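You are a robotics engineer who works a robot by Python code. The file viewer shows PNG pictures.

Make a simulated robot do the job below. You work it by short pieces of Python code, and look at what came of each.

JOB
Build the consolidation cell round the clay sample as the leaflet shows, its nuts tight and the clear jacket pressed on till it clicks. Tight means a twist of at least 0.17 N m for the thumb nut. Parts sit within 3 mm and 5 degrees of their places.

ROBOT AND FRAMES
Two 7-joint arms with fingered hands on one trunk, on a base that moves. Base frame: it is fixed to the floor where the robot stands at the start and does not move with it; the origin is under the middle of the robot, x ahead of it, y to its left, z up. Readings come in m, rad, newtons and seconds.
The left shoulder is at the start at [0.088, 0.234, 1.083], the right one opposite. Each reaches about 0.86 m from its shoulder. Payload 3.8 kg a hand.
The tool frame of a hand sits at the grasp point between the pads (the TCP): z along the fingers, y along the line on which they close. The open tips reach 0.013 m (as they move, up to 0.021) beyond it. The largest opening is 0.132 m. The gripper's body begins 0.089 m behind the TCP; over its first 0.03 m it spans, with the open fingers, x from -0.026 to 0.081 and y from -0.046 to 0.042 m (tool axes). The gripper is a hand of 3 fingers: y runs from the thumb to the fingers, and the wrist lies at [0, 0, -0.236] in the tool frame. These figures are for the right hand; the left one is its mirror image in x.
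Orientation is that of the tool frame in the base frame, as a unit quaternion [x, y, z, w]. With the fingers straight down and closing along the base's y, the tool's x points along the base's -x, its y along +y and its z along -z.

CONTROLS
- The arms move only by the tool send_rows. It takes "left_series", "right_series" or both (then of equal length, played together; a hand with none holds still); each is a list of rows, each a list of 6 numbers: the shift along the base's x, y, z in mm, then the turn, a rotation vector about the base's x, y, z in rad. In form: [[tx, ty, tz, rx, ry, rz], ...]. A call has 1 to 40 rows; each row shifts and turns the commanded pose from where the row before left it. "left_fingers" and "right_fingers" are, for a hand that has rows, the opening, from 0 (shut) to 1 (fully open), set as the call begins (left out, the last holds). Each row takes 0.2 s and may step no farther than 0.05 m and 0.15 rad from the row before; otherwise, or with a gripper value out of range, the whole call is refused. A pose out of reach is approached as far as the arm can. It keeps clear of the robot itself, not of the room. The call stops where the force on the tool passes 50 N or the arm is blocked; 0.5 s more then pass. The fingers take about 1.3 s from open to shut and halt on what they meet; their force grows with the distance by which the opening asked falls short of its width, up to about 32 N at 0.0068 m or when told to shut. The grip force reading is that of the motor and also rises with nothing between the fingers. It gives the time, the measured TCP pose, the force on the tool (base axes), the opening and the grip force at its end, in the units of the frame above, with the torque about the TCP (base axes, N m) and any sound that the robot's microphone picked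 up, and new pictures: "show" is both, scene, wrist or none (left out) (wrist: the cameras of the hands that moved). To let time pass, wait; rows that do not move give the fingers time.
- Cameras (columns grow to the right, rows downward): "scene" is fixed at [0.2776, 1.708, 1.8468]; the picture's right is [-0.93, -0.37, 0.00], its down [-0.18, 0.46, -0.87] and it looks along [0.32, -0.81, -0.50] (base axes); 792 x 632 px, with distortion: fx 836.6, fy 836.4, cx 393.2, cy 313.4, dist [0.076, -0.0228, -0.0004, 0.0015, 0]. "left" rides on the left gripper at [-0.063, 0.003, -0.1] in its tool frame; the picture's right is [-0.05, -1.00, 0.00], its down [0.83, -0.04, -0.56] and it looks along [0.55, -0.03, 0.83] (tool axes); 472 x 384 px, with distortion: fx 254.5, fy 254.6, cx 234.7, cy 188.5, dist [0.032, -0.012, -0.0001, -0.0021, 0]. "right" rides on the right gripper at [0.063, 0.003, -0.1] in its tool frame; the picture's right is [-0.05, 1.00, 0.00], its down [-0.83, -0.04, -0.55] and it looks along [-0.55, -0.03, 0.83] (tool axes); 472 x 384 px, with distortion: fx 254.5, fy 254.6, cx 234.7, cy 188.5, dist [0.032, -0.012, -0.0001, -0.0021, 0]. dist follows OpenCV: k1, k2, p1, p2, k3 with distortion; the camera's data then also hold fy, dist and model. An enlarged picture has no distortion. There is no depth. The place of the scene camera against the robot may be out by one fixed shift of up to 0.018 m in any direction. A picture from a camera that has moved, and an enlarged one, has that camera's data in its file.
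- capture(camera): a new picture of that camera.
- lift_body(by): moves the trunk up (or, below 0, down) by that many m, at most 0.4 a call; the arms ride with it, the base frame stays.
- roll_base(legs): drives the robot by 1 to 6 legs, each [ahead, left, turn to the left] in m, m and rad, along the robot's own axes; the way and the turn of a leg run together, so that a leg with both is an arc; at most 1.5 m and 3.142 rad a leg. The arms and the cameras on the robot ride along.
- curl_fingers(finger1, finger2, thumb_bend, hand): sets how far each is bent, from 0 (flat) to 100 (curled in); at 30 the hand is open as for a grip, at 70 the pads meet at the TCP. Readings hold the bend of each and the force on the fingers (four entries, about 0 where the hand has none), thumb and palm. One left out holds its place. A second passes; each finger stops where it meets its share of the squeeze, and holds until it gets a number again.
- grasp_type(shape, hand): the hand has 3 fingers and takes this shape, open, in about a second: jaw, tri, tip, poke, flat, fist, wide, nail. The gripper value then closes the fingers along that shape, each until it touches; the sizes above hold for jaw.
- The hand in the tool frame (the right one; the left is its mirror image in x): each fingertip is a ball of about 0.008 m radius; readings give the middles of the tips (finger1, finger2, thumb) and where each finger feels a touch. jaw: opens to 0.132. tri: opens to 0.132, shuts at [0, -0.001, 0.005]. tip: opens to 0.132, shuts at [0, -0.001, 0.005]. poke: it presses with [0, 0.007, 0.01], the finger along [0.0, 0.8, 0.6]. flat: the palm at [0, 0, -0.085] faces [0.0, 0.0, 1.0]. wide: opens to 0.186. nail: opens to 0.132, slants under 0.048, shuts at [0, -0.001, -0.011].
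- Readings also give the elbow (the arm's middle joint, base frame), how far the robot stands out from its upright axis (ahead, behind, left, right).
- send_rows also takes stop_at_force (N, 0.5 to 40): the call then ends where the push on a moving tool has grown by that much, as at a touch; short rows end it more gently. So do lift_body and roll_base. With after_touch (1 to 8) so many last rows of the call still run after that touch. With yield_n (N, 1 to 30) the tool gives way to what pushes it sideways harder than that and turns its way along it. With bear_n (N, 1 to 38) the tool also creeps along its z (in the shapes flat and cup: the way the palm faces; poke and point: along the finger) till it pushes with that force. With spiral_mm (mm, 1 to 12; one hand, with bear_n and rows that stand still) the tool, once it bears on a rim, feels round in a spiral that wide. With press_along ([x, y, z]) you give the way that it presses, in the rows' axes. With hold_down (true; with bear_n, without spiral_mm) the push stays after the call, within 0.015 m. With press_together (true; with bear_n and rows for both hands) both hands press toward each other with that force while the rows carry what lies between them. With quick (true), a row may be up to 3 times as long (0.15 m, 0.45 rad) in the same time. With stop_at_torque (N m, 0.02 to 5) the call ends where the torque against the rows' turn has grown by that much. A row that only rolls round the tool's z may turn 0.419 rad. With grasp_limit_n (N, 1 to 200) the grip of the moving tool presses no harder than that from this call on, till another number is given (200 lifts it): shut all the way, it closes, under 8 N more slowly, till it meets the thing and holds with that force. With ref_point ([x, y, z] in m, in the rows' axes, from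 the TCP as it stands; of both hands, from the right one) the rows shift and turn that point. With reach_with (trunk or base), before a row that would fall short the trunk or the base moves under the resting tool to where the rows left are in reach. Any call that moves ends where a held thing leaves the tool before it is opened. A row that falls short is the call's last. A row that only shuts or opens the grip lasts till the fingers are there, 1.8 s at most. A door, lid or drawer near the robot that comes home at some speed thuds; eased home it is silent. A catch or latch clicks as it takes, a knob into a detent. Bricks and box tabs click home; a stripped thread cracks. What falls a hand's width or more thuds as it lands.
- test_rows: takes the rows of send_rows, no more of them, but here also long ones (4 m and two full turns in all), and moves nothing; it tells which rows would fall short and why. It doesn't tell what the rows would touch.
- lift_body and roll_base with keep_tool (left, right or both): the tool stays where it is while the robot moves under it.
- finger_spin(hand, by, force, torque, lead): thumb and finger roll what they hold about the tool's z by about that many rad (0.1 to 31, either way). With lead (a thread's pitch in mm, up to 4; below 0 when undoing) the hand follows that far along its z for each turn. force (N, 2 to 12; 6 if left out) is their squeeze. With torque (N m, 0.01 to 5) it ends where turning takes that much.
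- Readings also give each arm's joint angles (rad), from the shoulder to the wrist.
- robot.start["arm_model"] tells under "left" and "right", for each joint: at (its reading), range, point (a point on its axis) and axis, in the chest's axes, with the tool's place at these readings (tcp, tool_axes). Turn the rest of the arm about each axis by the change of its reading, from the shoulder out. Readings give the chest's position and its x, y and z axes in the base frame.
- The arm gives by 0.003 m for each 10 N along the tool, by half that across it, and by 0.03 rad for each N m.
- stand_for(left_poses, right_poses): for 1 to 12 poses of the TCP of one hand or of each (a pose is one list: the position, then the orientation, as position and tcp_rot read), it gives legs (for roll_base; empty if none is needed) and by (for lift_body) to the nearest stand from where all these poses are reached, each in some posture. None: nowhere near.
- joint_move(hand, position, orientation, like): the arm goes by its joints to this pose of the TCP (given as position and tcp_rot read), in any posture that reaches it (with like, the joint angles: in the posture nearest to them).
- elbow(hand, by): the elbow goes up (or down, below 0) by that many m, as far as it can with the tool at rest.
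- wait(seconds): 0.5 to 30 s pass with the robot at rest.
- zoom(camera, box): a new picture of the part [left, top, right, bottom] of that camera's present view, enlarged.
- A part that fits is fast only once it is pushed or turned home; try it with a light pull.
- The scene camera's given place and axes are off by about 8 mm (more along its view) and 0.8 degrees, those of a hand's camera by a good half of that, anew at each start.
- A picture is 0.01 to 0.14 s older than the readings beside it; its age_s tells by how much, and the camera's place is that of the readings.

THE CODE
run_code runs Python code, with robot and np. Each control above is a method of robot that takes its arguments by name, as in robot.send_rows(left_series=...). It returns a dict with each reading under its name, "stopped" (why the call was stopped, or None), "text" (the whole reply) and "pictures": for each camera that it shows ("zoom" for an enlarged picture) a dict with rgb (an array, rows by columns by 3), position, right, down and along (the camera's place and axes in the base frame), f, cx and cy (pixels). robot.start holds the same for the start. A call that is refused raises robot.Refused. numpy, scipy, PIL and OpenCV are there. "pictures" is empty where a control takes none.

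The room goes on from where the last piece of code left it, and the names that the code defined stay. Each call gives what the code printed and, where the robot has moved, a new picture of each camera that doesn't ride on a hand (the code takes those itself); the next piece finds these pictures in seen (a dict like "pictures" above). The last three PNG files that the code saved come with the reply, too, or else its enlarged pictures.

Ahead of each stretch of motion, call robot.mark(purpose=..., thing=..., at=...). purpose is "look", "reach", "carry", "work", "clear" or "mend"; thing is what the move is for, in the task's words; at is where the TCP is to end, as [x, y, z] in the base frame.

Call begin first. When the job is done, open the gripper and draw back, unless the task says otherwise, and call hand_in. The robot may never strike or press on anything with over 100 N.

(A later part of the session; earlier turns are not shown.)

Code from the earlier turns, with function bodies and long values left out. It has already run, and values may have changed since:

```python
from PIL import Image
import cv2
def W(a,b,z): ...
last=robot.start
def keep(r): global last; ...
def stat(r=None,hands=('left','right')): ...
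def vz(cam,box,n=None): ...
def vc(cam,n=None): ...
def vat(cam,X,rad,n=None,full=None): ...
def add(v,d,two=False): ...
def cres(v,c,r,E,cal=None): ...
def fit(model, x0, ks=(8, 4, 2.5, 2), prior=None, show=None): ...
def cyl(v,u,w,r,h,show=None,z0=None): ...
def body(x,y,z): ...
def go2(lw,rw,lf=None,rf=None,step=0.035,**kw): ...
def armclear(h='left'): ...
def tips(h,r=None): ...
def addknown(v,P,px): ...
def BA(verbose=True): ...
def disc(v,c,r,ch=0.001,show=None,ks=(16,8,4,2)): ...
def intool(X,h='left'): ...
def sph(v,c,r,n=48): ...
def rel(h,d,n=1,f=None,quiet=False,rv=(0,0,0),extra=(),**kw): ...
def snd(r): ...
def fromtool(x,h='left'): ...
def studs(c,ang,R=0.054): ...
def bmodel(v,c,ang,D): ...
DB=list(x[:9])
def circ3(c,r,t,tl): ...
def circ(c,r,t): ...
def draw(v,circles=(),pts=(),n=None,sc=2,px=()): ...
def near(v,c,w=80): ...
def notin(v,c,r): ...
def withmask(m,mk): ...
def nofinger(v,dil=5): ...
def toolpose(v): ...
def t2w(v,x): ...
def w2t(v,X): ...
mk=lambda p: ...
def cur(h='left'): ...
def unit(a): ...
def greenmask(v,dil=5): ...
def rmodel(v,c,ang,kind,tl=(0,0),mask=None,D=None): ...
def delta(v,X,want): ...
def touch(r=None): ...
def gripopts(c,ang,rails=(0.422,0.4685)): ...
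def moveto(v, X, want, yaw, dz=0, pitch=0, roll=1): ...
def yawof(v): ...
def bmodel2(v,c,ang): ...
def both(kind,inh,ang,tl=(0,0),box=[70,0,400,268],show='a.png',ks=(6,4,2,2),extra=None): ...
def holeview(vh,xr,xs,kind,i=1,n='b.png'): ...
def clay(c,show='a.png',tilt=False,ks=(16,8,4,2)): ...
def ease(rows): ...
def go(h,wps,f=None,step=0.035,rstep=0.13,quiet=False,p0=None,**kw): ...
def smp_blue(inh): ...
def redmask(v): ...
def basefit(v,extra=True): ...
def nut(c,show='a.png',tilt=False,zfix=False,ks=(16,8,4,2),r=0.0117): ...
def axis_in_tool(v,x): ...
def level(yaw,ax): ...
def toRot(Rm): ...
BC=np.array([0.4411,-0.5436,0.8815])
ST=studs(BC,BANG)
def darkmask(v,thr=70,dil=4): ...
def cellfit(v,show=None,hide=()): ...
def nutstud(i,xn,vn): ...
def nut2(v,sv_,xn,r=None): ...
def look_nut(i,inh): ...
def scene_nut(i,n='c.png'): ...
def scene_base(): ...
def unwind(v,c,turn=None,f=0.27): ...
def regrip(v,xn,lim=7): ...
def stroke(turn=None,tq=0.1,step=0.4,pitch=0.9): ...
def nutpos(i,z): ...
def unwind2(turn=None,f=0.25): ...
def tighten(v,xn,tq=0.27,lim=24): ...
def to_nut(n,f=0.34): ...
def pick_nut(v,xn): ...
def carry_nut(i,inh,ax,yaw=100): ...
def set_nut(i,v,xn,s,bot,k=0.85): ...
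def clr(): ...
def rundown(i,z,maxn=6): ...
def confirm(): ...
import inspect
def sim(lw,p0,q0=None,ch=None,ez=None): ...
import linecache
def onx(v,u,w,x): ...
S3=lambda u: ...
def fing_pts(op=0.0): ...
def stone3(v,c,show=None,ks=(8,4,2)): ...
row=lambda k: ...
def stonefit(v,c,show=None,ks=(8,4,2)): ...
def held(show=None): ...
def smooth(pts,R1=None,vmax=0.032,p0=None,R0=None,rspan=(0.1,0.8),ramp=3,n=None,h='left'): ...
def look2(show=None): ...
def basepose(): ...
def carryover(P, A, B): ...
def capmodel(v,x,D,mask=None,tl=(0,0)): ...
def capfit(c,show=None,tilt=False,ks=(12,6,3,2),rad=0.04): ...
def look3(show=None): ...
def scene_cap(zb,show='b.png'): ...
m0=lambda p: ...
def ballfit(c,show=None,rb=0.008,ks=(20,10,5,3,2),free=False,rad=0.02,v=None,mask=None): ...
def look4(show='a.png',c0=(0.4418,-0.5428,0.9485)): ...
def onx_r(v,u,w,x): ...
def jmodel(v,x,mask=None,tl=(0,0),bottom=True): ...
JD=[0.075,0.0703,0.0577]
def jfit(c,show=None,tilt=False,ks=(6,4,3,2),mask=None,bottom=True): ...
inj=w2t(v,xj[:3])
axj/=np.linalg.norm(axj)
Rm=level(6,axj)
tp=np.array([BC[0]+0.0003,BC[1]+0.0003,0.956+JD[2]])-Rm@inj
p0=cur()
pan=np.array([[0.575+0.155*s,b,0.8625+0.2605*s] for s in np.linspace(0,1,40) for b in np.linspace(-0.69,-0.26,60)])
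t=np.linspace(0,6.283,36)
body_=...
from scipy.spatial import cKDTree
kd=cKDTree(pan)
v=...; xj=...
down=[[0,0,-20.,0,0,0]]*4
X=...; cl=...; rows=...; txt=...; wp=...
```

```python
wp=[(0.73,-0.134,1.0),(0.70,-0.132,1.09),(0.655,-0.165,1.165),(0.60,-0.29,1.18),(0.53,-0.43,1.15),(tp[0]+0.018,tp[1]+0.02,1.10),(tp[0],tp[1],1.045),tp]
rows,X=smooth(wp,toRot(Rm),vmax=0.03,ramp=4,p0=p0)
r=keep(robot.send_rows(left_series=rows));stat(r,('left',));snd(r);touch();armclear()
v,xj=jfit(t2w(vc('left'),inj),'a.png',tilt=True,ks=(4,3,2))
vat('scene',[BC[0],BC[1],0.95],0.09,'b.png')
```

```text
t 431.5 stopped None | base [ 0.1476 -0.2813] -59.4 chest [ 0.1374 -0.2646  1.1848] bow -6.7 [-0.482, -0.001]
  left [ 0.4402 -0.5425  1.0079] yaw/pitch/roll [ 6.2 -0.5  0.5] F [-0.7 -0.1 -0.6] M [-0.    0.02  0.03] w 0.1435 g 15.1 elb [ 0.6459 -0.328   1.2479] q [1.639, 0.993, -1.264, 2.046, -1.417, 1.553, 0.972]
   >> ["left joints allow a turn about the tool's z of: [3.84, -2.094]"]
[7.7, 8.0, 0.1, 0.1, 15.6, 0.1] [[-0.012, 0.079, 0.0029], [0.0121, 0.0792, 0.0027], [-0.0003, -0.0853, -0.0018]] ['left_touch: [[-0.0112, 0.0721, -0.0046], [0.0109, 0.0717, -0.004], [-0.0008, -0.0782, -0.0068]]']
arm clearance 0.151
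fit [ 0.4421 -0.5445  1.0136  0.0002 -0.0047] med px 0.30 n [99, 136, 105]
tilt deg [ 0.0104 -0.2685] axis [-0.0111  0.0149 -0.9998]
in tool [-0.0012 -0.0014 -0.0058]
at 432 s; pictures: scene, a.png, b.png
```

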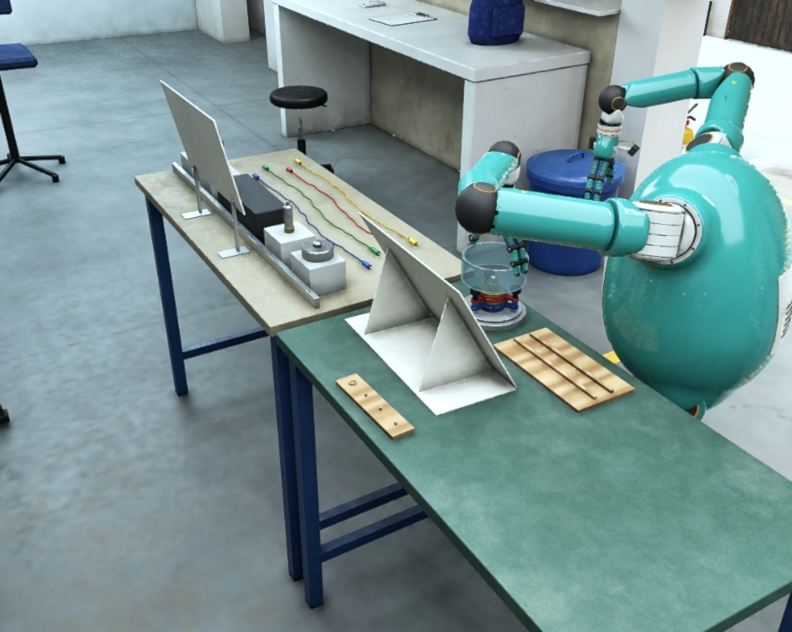

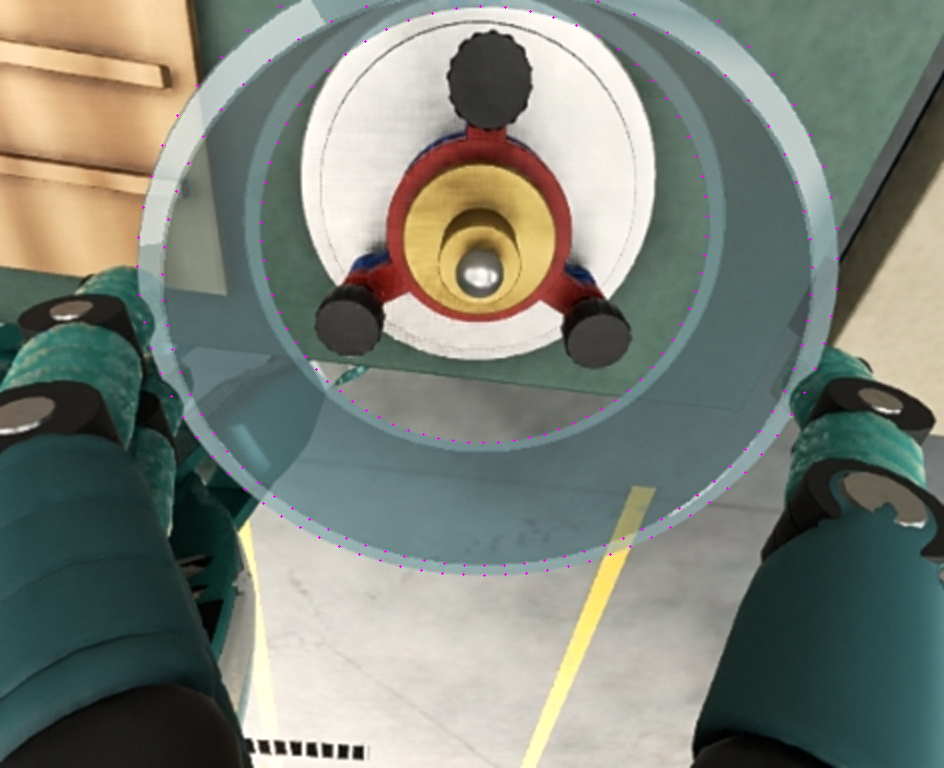

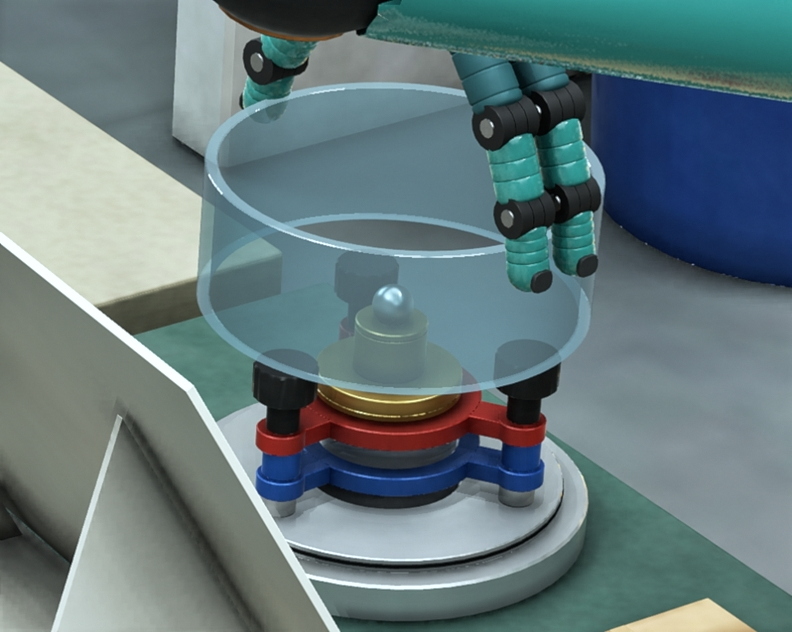

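```python
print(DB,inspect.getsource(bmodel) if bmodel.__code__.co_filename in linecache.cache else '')
def look5(show='a.png',cb=None):
    v=vz('left',[105,0,380,226]);nf=nofinger(v,3)
    c=t2w(v,inj_b)
    xb_=fit(lambda x:[(v,x[:5],JD[1],dict(n=200,mask=nf,thr=3)),(v,x[:5],JD[0],dict(n=200,mask=nf,thr=3))],list(c)+[0,0],ks=(5,4,3,2),show=show)
    hide=[([ST[i][0],ST[i][1],z],0.013) for i in range(3) for z in (0.9457,0.93)]+[([BC[0],BC[1],0.928],0.0285),([BC[0],BC[1],0.9485],0.0145)]
    xc=cellfit(v,show='b.png',hide=hide)
    print('base - jacket bottom mm',(xc[:3]-xb_[:3])*1000,'tilt',np.degrees(xb_[3:]),'in tool',w2t(v,xb_[:3]));return v,xb_,xc
inj_b=w2t(v,xj[:3]+JD[2]*np.array([xj[3],xj[4],-1]));print(inj_b)
v,xjb,xc=look5()
```

```text
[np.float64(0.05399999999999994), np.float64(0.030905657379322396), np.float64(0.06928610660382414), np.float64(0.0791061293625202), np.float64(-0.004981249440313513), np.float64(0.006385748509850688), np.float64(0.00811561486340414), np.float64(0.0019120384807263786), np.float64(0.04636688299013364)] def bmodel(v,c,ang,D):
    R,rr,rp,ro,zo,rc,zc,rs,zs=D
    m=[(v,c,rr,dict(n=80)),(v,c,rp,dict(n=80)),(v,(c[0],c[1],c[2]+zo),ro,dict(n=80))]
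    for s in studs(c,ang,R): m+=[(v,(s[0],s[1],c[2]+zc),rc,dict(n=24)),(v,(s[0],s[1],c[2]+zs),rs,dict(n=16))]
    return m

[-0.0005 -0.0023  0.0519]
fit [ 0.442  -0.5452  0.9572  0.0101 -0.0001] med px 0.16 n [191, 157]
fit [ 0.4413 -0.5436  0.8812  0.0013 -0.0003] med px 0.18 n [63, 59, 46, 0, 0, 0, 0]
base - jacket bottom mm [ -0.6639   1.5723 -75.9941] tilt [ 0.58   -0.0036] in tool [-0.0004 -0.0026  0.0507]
at 432 s; pictures: a.png, b.png
```

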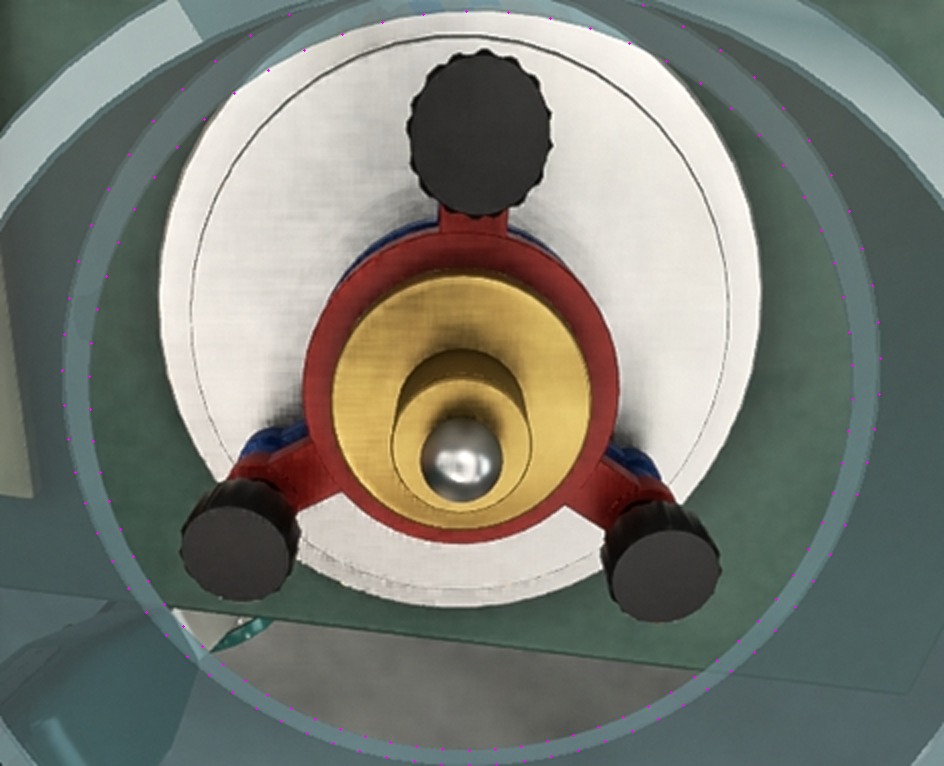

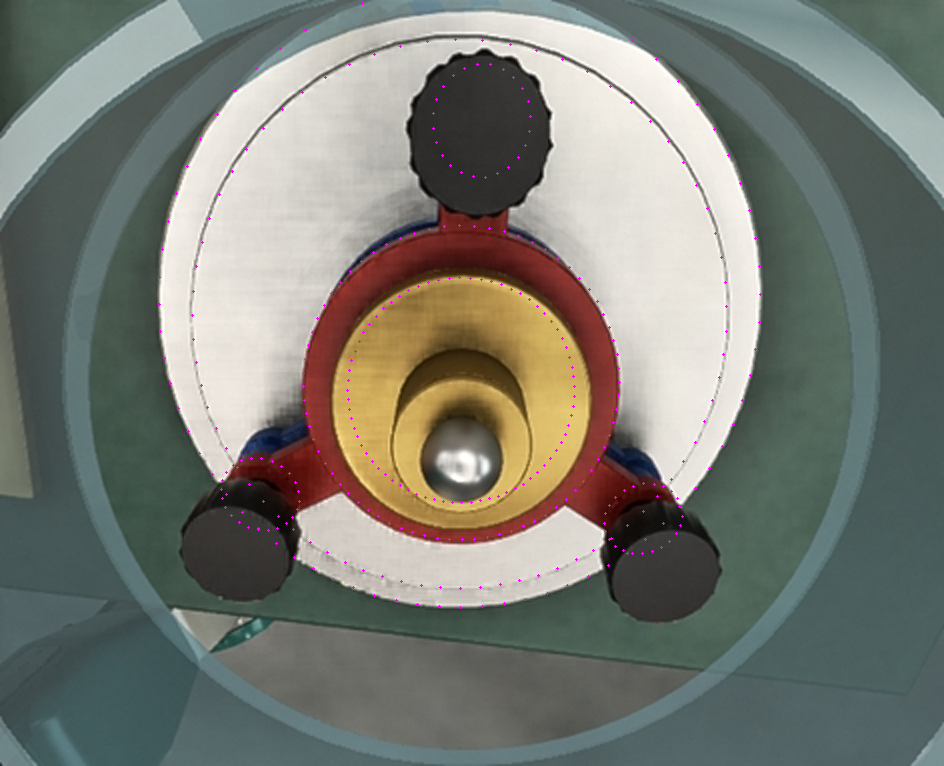

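```python
inj_b=w2t(v,xjb[:3])
r=rel('left',(-0.0004,0.0016,-0.004),n=1,extra=[(0,0,-0.011)]*6,stop_at_force=4);touch();armclear()
v,xjb,xc=look5()
vat('scene',[BC[0],BC[1],0.9],0.075,'c.png')
```

```text
t 434.8 stopped None | base [ 0.1476 -0.2813] -59.4 chest [ 0.1373 -0.2648  1.1848] bow -6.7 [-0.482, -0.001]
  left [ 0.4406 -0.5407  0.9386] yaw/pitch/roll [ 6.2 -0.5  0.5] F [-0.2 -0.2 -1.6] M [ 0.04  0.02 -0.04] w 0.1467 g 15.3 elb [ 0.6472 -0.3322  1.2114] q [1.522, 0.953, -1.339, 2.058, -1.576, 1.466, 0.993]
   >> ["left joints allow a turn about the tool's z of: [3.84, -1.92]"]
[7.7, 8.1, 0.0, 0.0, 15.6, 0.1] [[-0.0118, 0.0795, 0.0024], [0.0124, 0.0791, 0.0019], [-0.0003, -0.0853, -0.0018]] ['left_touch: [[-0.0114, 0.0722, -0.0043], [0.0111, 0.0722, -0.0046], [-0.0014, -0.078, -0.0072]]']
arm clearance 0.119
fit [ 0.4398 -0.5413  0.8902  0.0794 -0.0426] med px 0.51 n [57, 44]
fit [ 0.4415 -0.5423  0.8817 -0.0001 -0.0003] med px 0.23 n [51, 4, 39, 0, 0, 1, 1]
base - jacket bottom mm [ 1.7761 -0.9945 -8.5255] tilt [ 4.5479 -2.4432] in tool [ 0.0005 -0.0013  0.0481]
at 435 s; pictures: scene, a.png, b.png, c.png
```

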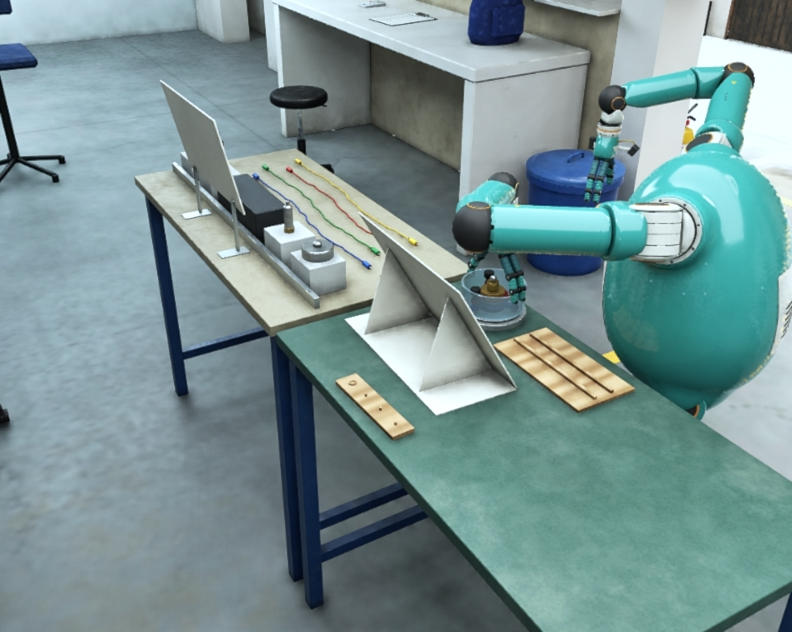

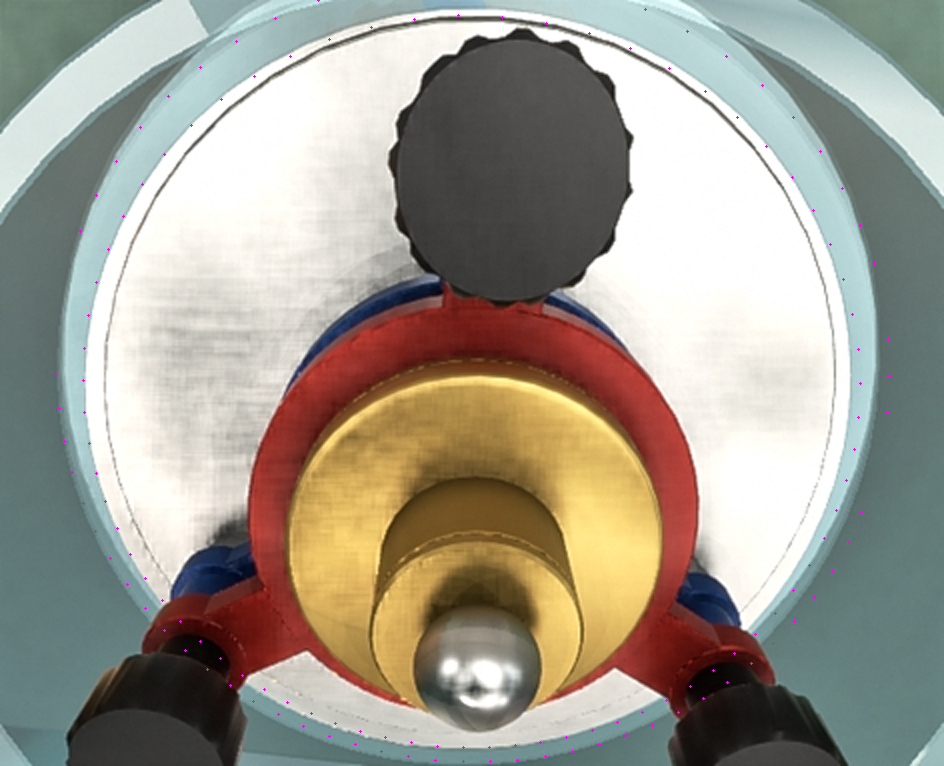

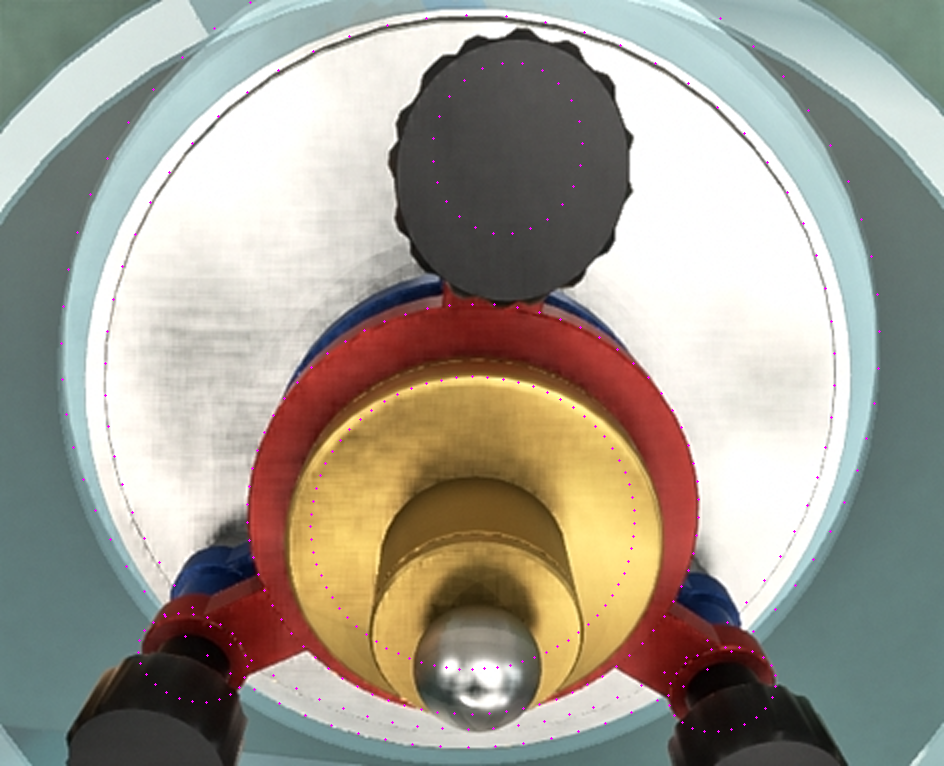

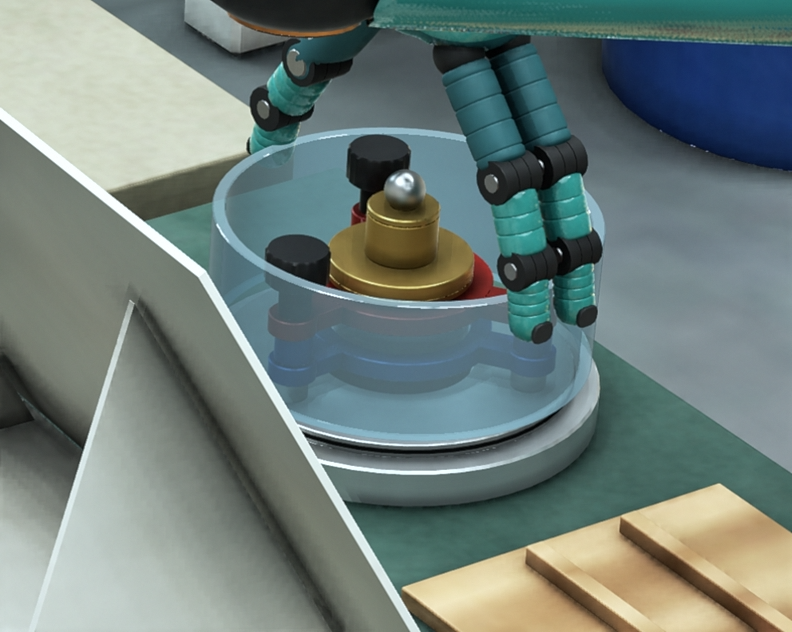

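```python
def look6(show='a.png'):
    v=vz('left',[105,0,380,226]);nf=nofinger(v,3)
    hs=[notin(v,[ST[i][0],ST[i][1],z],0.0135) for i in range(3) for z in (0.9457,0.93,0.918,0.905)]+[notin(v,[BC[0],BC[1],0.918],0.037),notin(v,[BC[0],BC[1],0.955],0.012)]
    m=lambda p: all(h(p) for h in hs)
    c=t2w(v,inj_b)
    xb_=fit(lambda x:[(v,x[:3],JD[1],dict(n=240,mask=m,thr=8,pol=(-1,0,0)))],list(c),ks=(6,4,3,2))
    xp=fit(lambda x:[(v,x[:3],DB[2],dict(n=240,mask=m,thr=4,pol=(-0.4,-0.4,-0.4)))],[xc[0],xc[1],xc[2]],ks=(3,2,2))
    draw(v,[list(xb_)+[JD[1]],list(xp)+[DB[2]]],n=show)
    print('plate - jacket bottom mm',(xp-xb_)*1000,'in tool',w2t(v,xb_));return v,xb_,xp
v,xjb,xp=look6()
_,xj=jfit(t2w(vc('left'),inj+[-0.0006,-0.001,0.001]),None,tilt=True,ks=(4,3,2),bottom=False)
print('tilt from top/bottom centres deg',np.degrees((xj[:2]-xjb[:2])/JD[2]))
```

```text
fit [ 0.441  -0.5419  0.8875] med px 0.16 n [169]
fit [ 0.4408 -0.5424  0.8812] med px 0.16 n [145]
plate - jacket bottom mm [-0.2571 -0.5242 -6.318 ] in tool [-0.0007 -0.002   0.0508]
fit [ 0.4403 -0.5418  0.9445  0.011   0.0006] med px 0.23 n [114, 103]
tilt deg [0.6288 0.0368] axis [ 0.0021  0.0099 -0.9999]
in tool [-0.0005 -0.0013 -0.0062]
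tilt from top/bottom centres deg [-0.719   0.0834]
at 435 s; pictures: a.png
```

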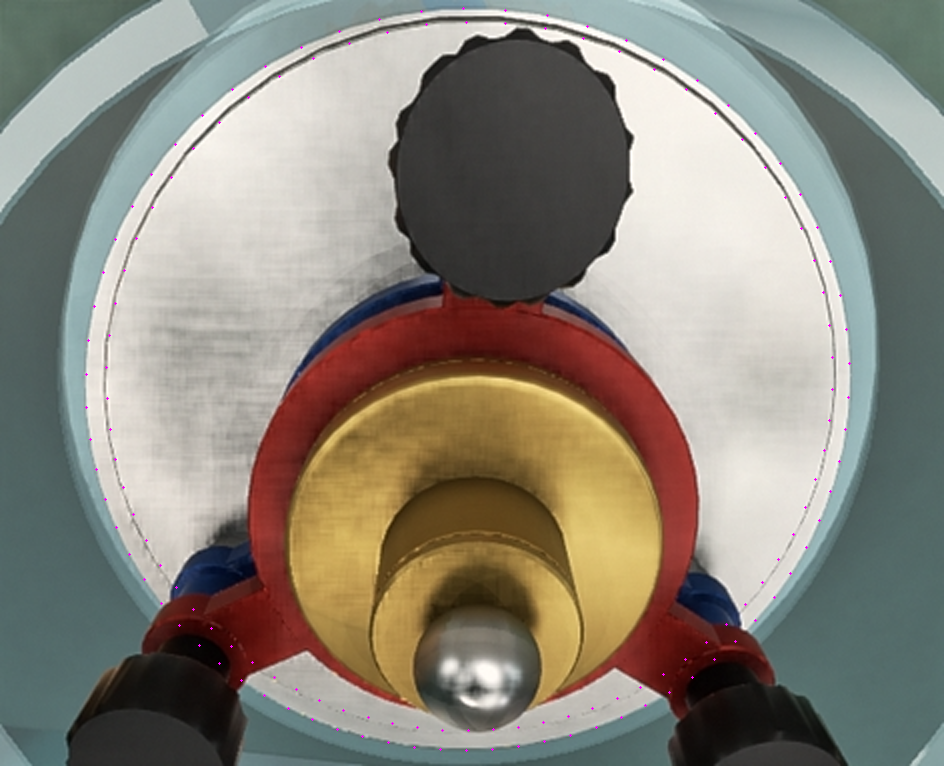

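```python
inj_b=w2t(v,xjb)
r=rel('left',(-0.00025,-0.0005,-0.003),n=1,extra=[(0,0,-0.002)]+[(0,0,-0.0013)]*8,stop_at_force=4);touch()
v,xjb,xp=look6()
vat('scene',[BC[0],BC[1]+0.03,0.885],0.05,'c.png')
```

```text
t 436.9 stopped stopped in row 8 (left hand): the force on the tool changed by as much as was asked; the commanded pose now lies on the row's line, as far along as the tool got | base [ 0.1476 -0.2813] -59.4 chest [ 0.1378 -0.2648  1.1847] bow -6.8 [-0.482, -0.001]
  left [ 0.4401 -0.5414  0.9291] yaw/pitch/roll [ 6.2 -0.4  0.7] F [ 2.9 -0.1 -4.4] M [0.07 0.03 0.  ] w 0.147 g 15.2 elb [ 0.6499 -0.3348  1.2032] q [1.504, 0.944, -1.349, 2.051, -1.597, 1.456, 0.991]
   >> ["left joints allow a turn about the tool's z of: [3.84, -1.92]", 'heard: snap', "stopped in row 8 (left hand): the force on the tool changed by as much as was asked; the commanded pose now lies on the row's line, as far along as the tool got"]
[7.6, 7.9, 0.1, 0.1, 15.2, 0.0] [[-0.0118, 0.0795, 0.0024], [0.0124, 0.0791, 0.0019], [-0.0003, -0.0853, -0.0018]] ['left_touch: [[-0.0113, 0.072, -0.0044], [0.0115, 0.0719, -0.0047], [-0.0012, -0.0778, -0.0059]]']
fit [ 0.4406 -0.5432  0.88  ] med px 0.15 n [147]
fit [ 0.4415 -0.5431  0.8821] med px 0.14 n [144]
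plate - jacket bottom mm [0.9173 0.1738 2.1551] in tool [ 0.0011 -0.0021  0.0486]
at 437 s; pictures: scene, a.png, c.png
```

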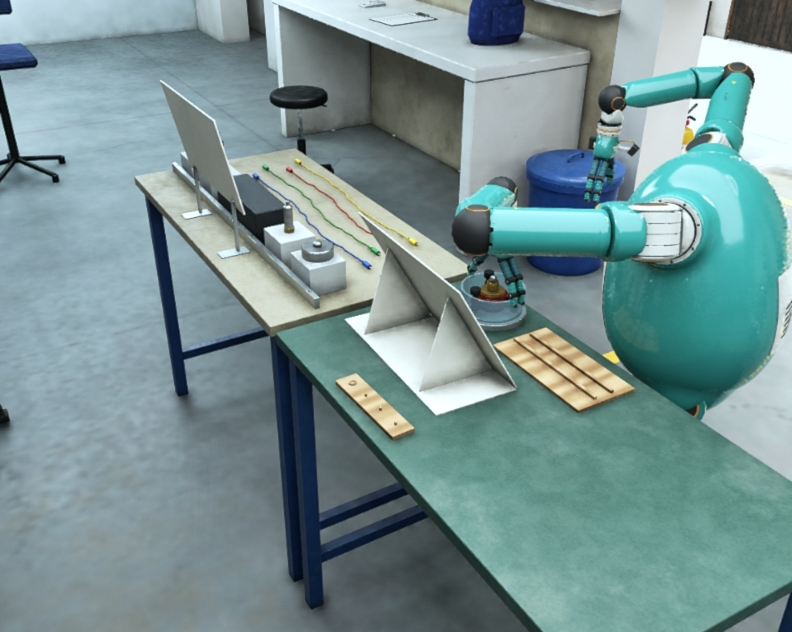

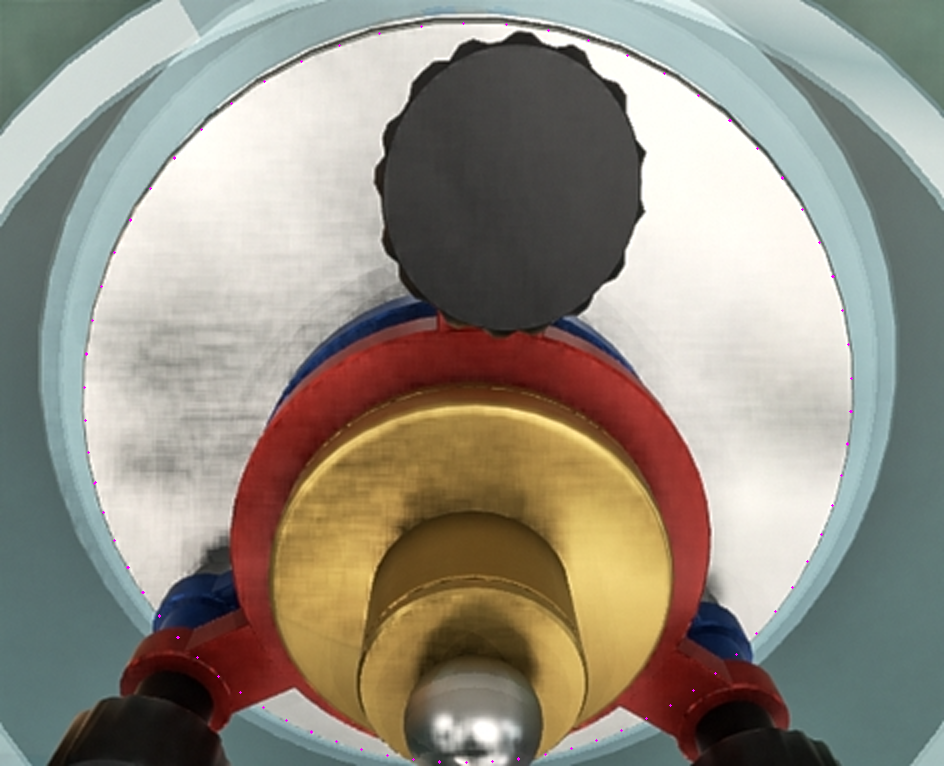

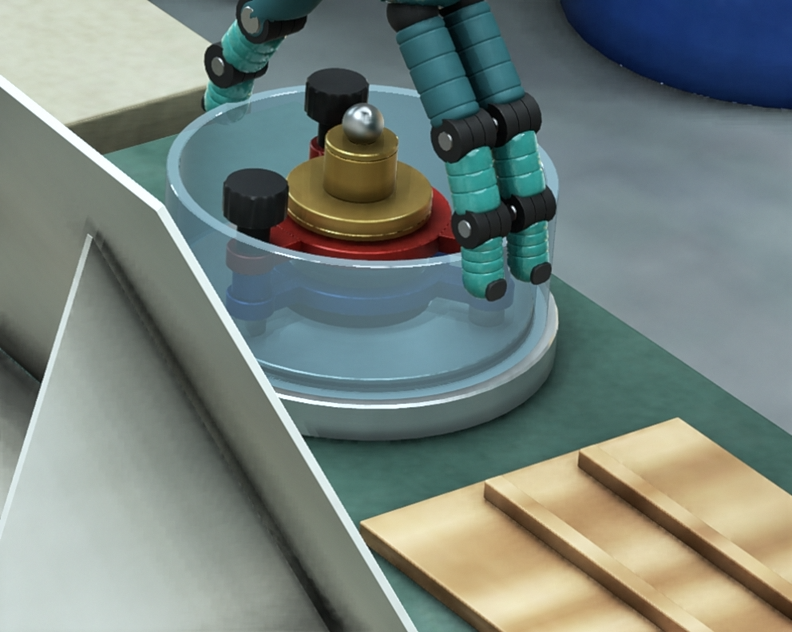

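```python
v,xj=jfit(t2w(vc('left'),inj+[-0.0006,-0.001,0.001]),'a.png',tilt=True,ks=(5,4,3,2),bottom=False)
print('rim over plate',xj[2]-xp[2],'expected',JD[2]+DB[4],'offset',(xj[:2]-xp[:2])*1000)
vs=vat('scene',[BC[0]-0.02,BC[1]+0.06,0.88],0.02,'b.png')
im=np.array(Image.open('b.png'));Image.fromarray(cv2.resize(im[160:480,150:650],None,fx=3,fy=3,interpolation=cv2.INTER_CUBIC)).save('b.png')
print(last['text'][:1500])
```

```text
fit [ 0.4418 -0.543   0.9346  0.0016  0.0011] med px 0.18 n [103, 110]
tilt deg [0.0921 0.0605] axis [-0.0092  0.0095 -0.9999]
in tool [-0.0007 -0.0014 -0.006 ]
rim over plate 0.052445580211812115 expected 0.052718750559686486 offset [0.2209 0.0969]
time_s: 436.9
left_position: [0.6977, 0.0001, 0.9291]
left_tcp_rot: [-0.478, 0.879, 0.007, 0.0]
left_ft_force: [1.9, 2.2, -4.4]
left_torque: [0.02, 0.08, 0.0]
left_gripper_width: 0.147
left_grip_force: 15.2
left_shape: wide
left_bend: [26.0, 26.0, 21.0]
left_finger forces: [7.6, 7.9, 0.1, 0.1, 15.2, 0.0]
left_fingertips: [[-0.0118, 0.0795, 0.0024], [0.0124, 0.0791, 0.0019], [-0.0003, -0.0853, -0.0018]]
left_touch: [[-0.0113, 0.072, -0.0044], [0.0115, 0.0719, -0.0047], [-0.0012, -0.0778, -0.0059]]
left_joint angles: [1.504, 0.944, -1.349, 2.051, -1.597, 1.456, 0.991]
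left_elbow: [0.6697, 0.2932, 1.2032]
right_position: [0.5473, -0.4852, 1.021]
right_tcp_rot: [0.073, 0.997, 0.002, -0.001]
right_ft_force: [0.4, -1.0, -0.5]
right_torque: [-0.02, -0.02, -0.02]
right_gripper_width: 0.1322
right_grip_force: 0.0
right_shape: jaw
right_bend: [30.0, 30.0, 30.0]
right_finger forces: [0.0, 0.1, 0.0, 0.0, 0.0, 0.0]
right_fingertips: [[0.0129, 0.0739, 0.0049], [-0.012, 0.0734, 0.0051], [-0.0005, -0.0748, 0.0039]]
right_joint angles: [1.122, 1.918, -0.946, 2.26, 1.868, -1.419, -0.901]
right_elbow: [0.2776, -0.6083, 1.2951]
left joints allow a turn about the tool's z of: [3.84, -1.92]
trunk travel left (down, up): [-0.482, -0.001]
robot x, y, heading: [0.3114, -0.0629, -0.148]
stands out: [0.464, 0.28, 0.469, 0.622]
chest position: [0.2924, -0.0601, 1.1847]
chest axes: [[0.9822, -0.1462, -0.1178], [0.1472, 0.9891, -0.0003], [0.1166, -0.017, 0.993]]
heard: snap
stopped in row 8 (left hand): t
at 437 s; pictures: a.png, b.png
```

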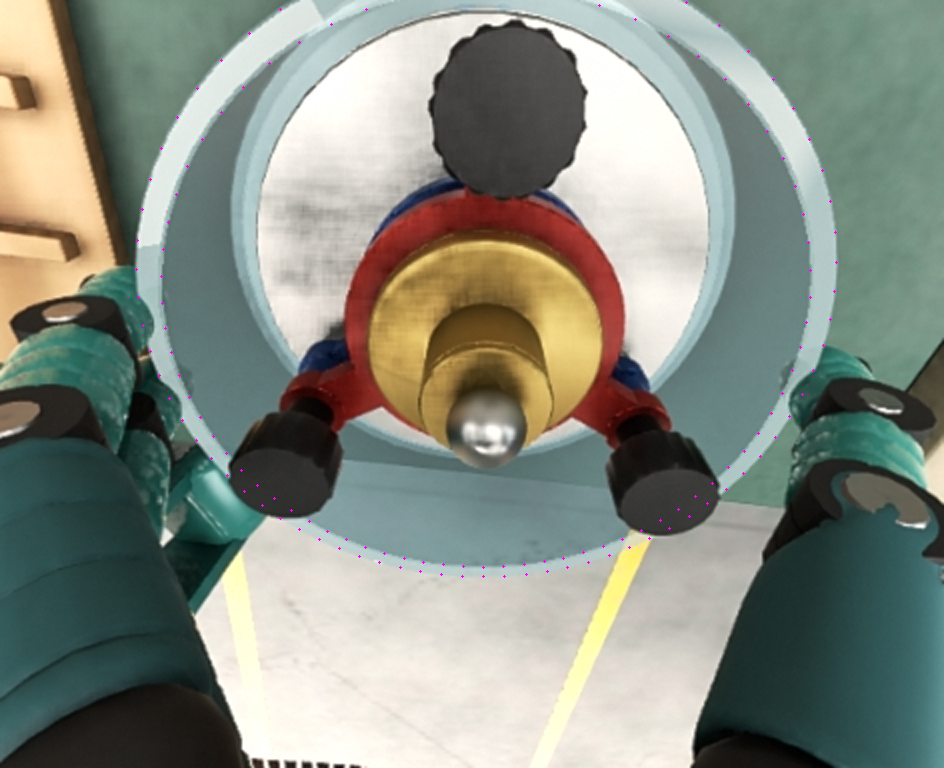

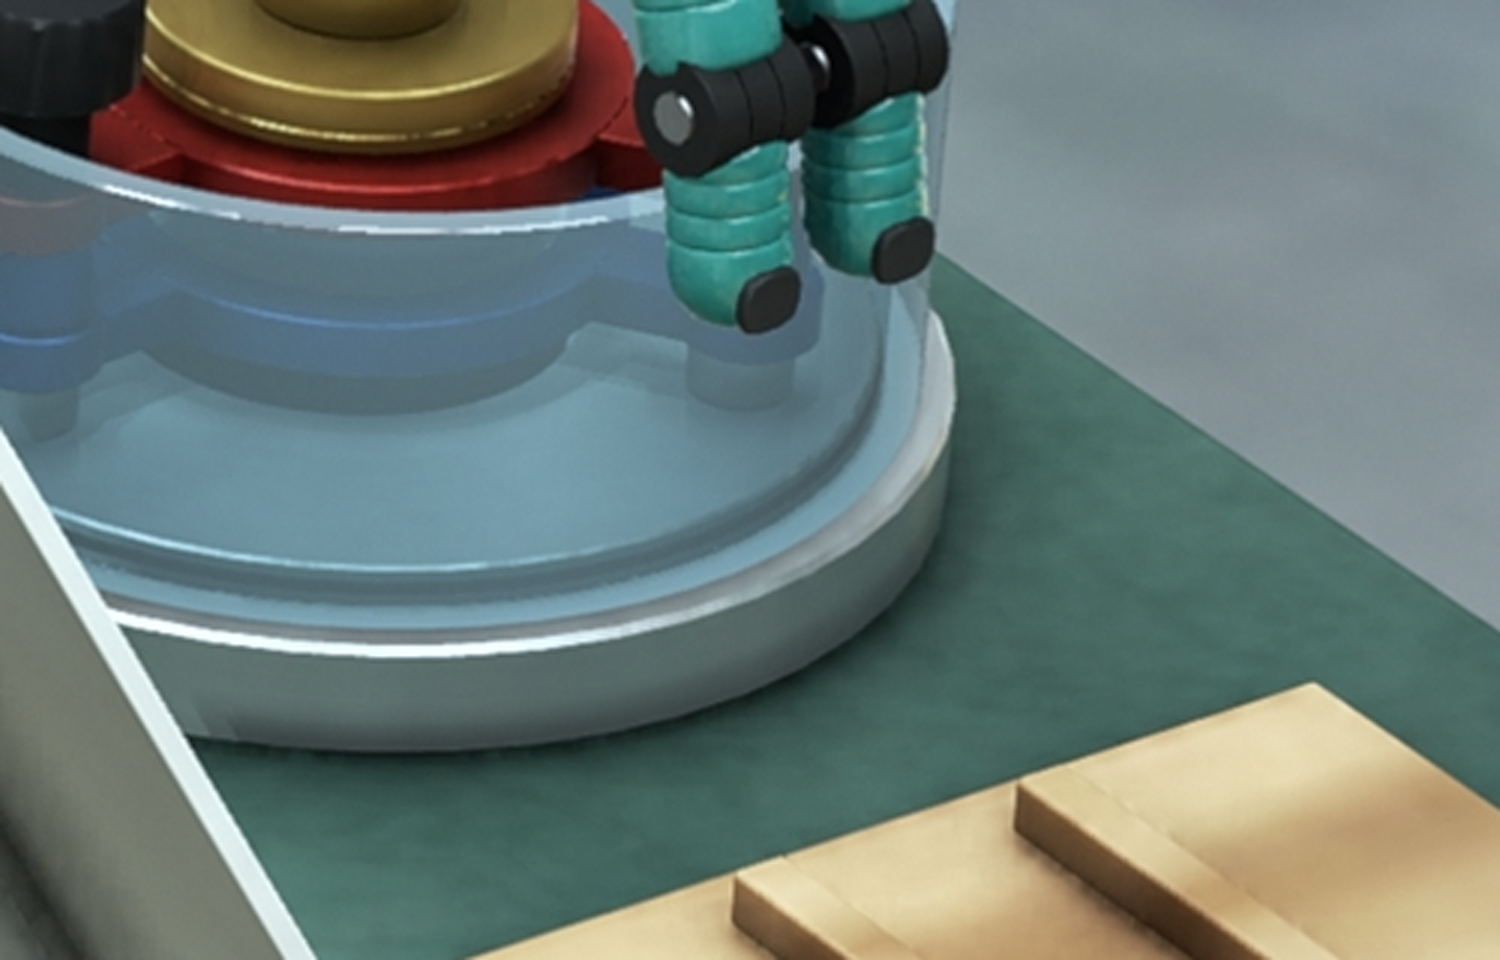

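```python
robot.mark(purpose='work',thing='clear jacket',at=list(W(BC[0],BC[1],0.928)))
r=rel('left',(0.0005,0,-0.0012),n=1,extra=[(0,0,-0.001)]*6,stop_at_force=17);touch()
z1=[];v,xj=jfit(xj,None,tilt=True,ks=(5,4,3,2),bottom=False)
def plate(c):
    v=vz('left',[105,0,380,226])
    hs=[notin(v,[ST[i][0],ST[i][1],z],0.0135) for i in range(3) for z in (0.9457,0.93,0.918,0.905)]+[notin(v,[BC[0],BC[1],0.918],0.037),notin(v,[BC[0],BC[1],0.955],0.012)]
    return fit(lambda x:[(v,x[:3],DB[2],dict(n=240,mask=lambda p: all(h(p) for h in hs),thr=4,pol=(-0.4,-0.4,-0.4)))],c,ks=(5,3,2,2))
xp=plate(xp);print('rim over plate',xj[2]-xp[2])
```

```text
t 438.6 stopped None | base [ 0.1476 -0.2813] -59.4 chest [ 0.1373 -0.2643  1.1849] bow -6.7 [-0.482, -0.001]
  left [ 0.4396 -0.5419  0.9277] yaw/pitch/roll [ 6.1 -0.5  0.4] F [2.3 2.1 7.2] M [0.14 0.07 0.04] w 0.1475 g 14.9 elb [ 0.6464 -0.3348  1.2025] q [1.501, 0.942, -1.349, 2.047, -1.6, 1.454, 0.99]
   >> ["left joints allow a turn about the tool's z of: [3.84, -1.92]"]
[8.3, 7.8, 0.1, 0.0, 14.7, 0.0] [[-0.0118, 0.0795, 0.0024], [0.0124, 0.0791, 0.0019], [-0.0003, -0.0853, -0.0018]] ['left_touch: [[-0.0103, 0.0715, -0.0066], [0.0112, 0.0725, -0.0063], [-0.0018, -0.0772, -0.0071]]']
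fit [ 0.4423 -0.543   0.9351  0.0008  0.0027] med px 0.21 n [100, 83]
tilt deg [0.0466 0.1533] axis [-0.0083  0.0084 -0.9999]
in tool [-0.0007 -0.0011 -0.0069]
fit [ 0.442  -0.5429  0.8827] med px 0.14 n [149]
rim over plate 0.05246847506888297
at 439 s; pictures: scene, 913_zoom.png
```

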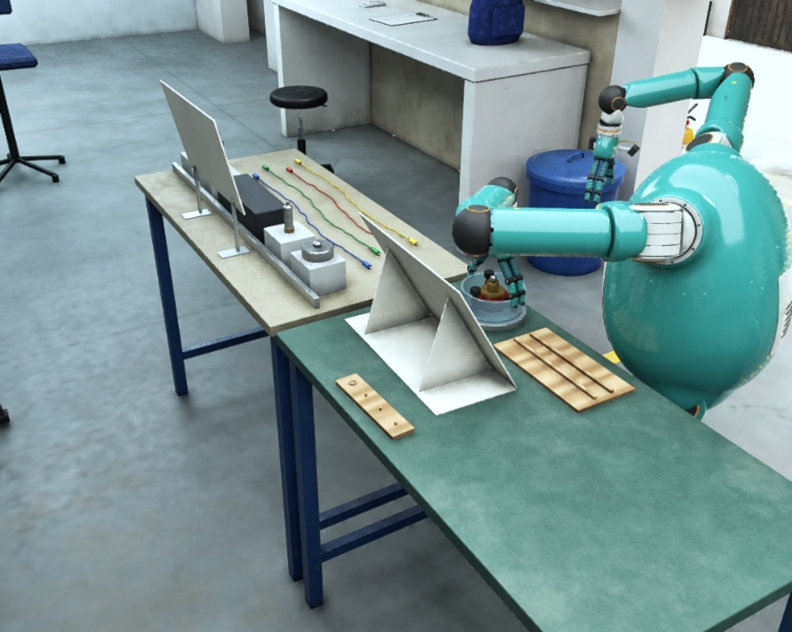

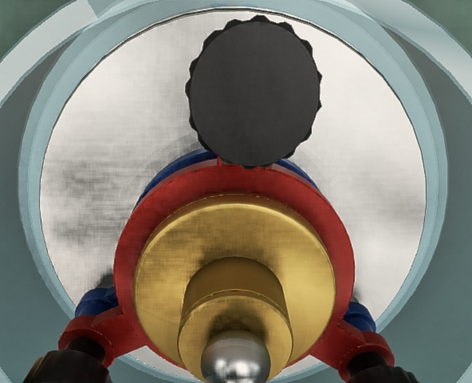

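```python
r=rel('left',(0,0,0.0075),n=5,extra=[(0,0,0)]*2);touch();print(r.get('left_mean force'))
v,xj=jfit(xj,None,tilt=True,ks=(5,4,3,2),bottom=False);xp=plate(xp);print('rim over plate',xj[2]-xp[2])
```

```text
t 440.1 stopped None | base [ 0.1476 -0.2813] -59.4 chest [ 0.1376 -0.2648  1.1847] bow -6.8 [-0.482, -0.001]
  left [ 0.4407 -0.5419  0.9297] yaw/pitch/roll [ 6.1 -0.4  0.5] F [ 0.2  1.  -9.8] M [0.03 0.01 0.03] w 0.1472 g 15.0 elb [ 0.6483 -0.3347  1.2044] q [1.504, 0.944, -1.347, 2.051, -1.597, 1.457, 0.991]
   >> ["left joints allow a turn about the tool's z of: [3.84, -1.92]"]
[8.4, 8.2, 0.0, 0.1, 14.5, 0.1] [[-0.0118, 0.0795, 0.0024], [0.0124, 0.0791, 0.0019], [0.0, -0.0843, -0.0011]] ['left_touch: [[-0.0113, 0.0724, -0.0043], [0.0109, 0.0719, -0.0057], [-0.0006, -0.0766, -0.0058]]']
[-0.96, 2.12, -8.33]
fit [ 0.4415 -0.5429  0.9347  0.0002  0.0042] med px 0.19 n [102, 90]
tilt deg [0.0136 0.2399] axis [-0.0098  0.0076 -0.9999]
in tool [-0.0006 -0.001  -0.0056]
fit [ 0.4413 -0.5428  0.8822] med px 0.15 n [147]
rim over plate 0.05246371140010575
at 440 s; pictures: scene, 917_zoom.png
```

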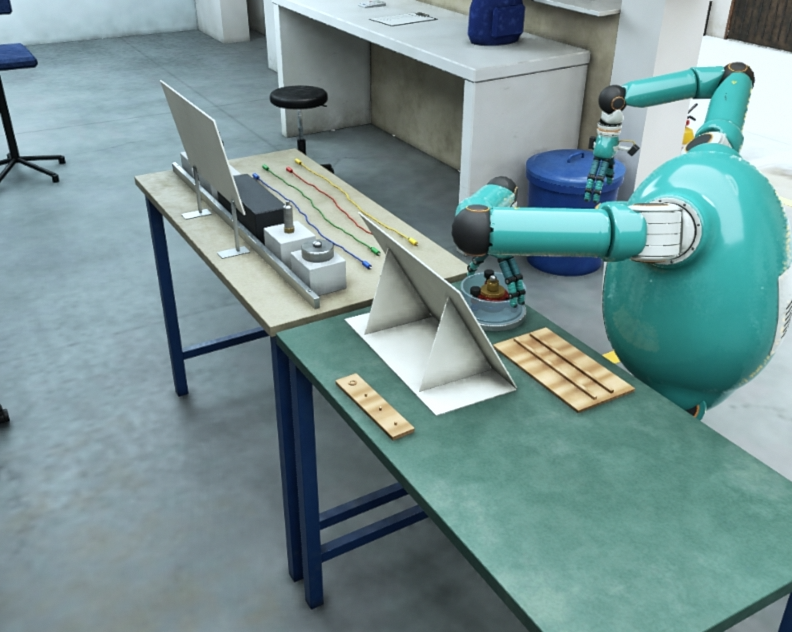

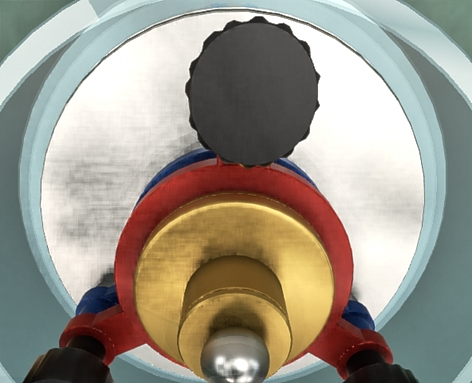

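```python
robot.mark(purpose='clear',thing='clear jacket',at=list(W(0.46,-0.51,1.11)))
r=rel('left',(0,0,-0.004),n=2)
r=keep(robot.send_rows(left_series=[[0.]*6],left_fingers=1.0));stat(r,('left',));snd(r);touch()
if r['left_gripper_width']>0.16:
    p0=cur()
    rows,X=smooth([(p0[0],p0[1],1.0),(0.46,-0.51,1.11)],None,vmax=0.035,p0=p0)
    txt=robot.test_rows(left_series=rows)['text'].split('\n')[0];print(len(rows),txt);assert txt.startswith('every')
    r=keep(robot.send_rows(left_series=rows));stat(r,('left',));snd(r);armclear()
v=vat('left',[BC[0],BC[1],0.91],0.09,'a.png');vs=vat('scene',[BC[0],BC[1],0.91],0.07,'b.png')
```

```text
t 440.7 stopped None | base [ 0.1476 -0.2814] -59.4 chest [ 0.1374 -0.2645  1.1849] bow -6.7 [-0.482, -0.001]
  left [ 0.4405 -0.5419  0.9292] yaw/pitch/roll [ 6.1 -0.5  0.4] F [ 2.9  1.6 -0.7] M [0.11 0.05 0.  ] w 0.1468 g 15.1 elb [ 0.6493 -0.3327  1.2035] q [1.501, 0.944, -1.347, 2.049, -1.6, 1.456, 0.991]
   >> ["left joints allow a turn about the tool's z of: [3.84, -1.92]"]
t 442.1 stopped None | base [ 0.1476 -0.2813] -59.4 chest [ 0.1372 -0.2646  1.1848] bow -6.7 [-0.482, -0.001]
  left [ 0.4402 -0.5418  0.9276] yaw/pitch/roll [ 6.1 -0.5  0.4] F [-0.5 -0.   0.4] M [ 0.   -0.04 -0.01] w 0.186 g 0.1 elb [ 0.6459 -0.3372  1.2058] q [1.499, 0.944, -1.349, 2.051, -1.602, 1.454, 0.991]
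   >> ["left joints allow a turn about the tool's z of: [3.84, -1.92]"]
[0.0, 0.1, 0.0, 0.1, 0.1, 0.0] [[-0.0122, 0.1034, -0.0115], [0.0123, 0.1025, -0.0136], [0.0004, -0.1024, -0.0166]] []
9 every row is in reach
t 444.8 stopped None | base [ 0.1476 -0.2813] -59.4 chest [ 0.1373 -0.2649  1.1846] bow -6.8 [-0.482, -0.001]
  left [ 0.4585 -0.5094  1.1097] yaw/pitch/roll [ 6.1 -0.5  0.4] F [ 0.1 -0.   0.9] M [ 0.04 -0.03 -0.01] w 0.1861 g 0.0 elb [ 0.652  -0.2885  1.2981] q [1.773, 1.14, -1.124, 2.049, -1.189, 1.712, 0.918]
   >> ["left joints allow a turn about the tool's z of: [4.014, -2.094]"]
arm clearance 0.191
at 445 s; pictures: scene, a.png, b.png
```

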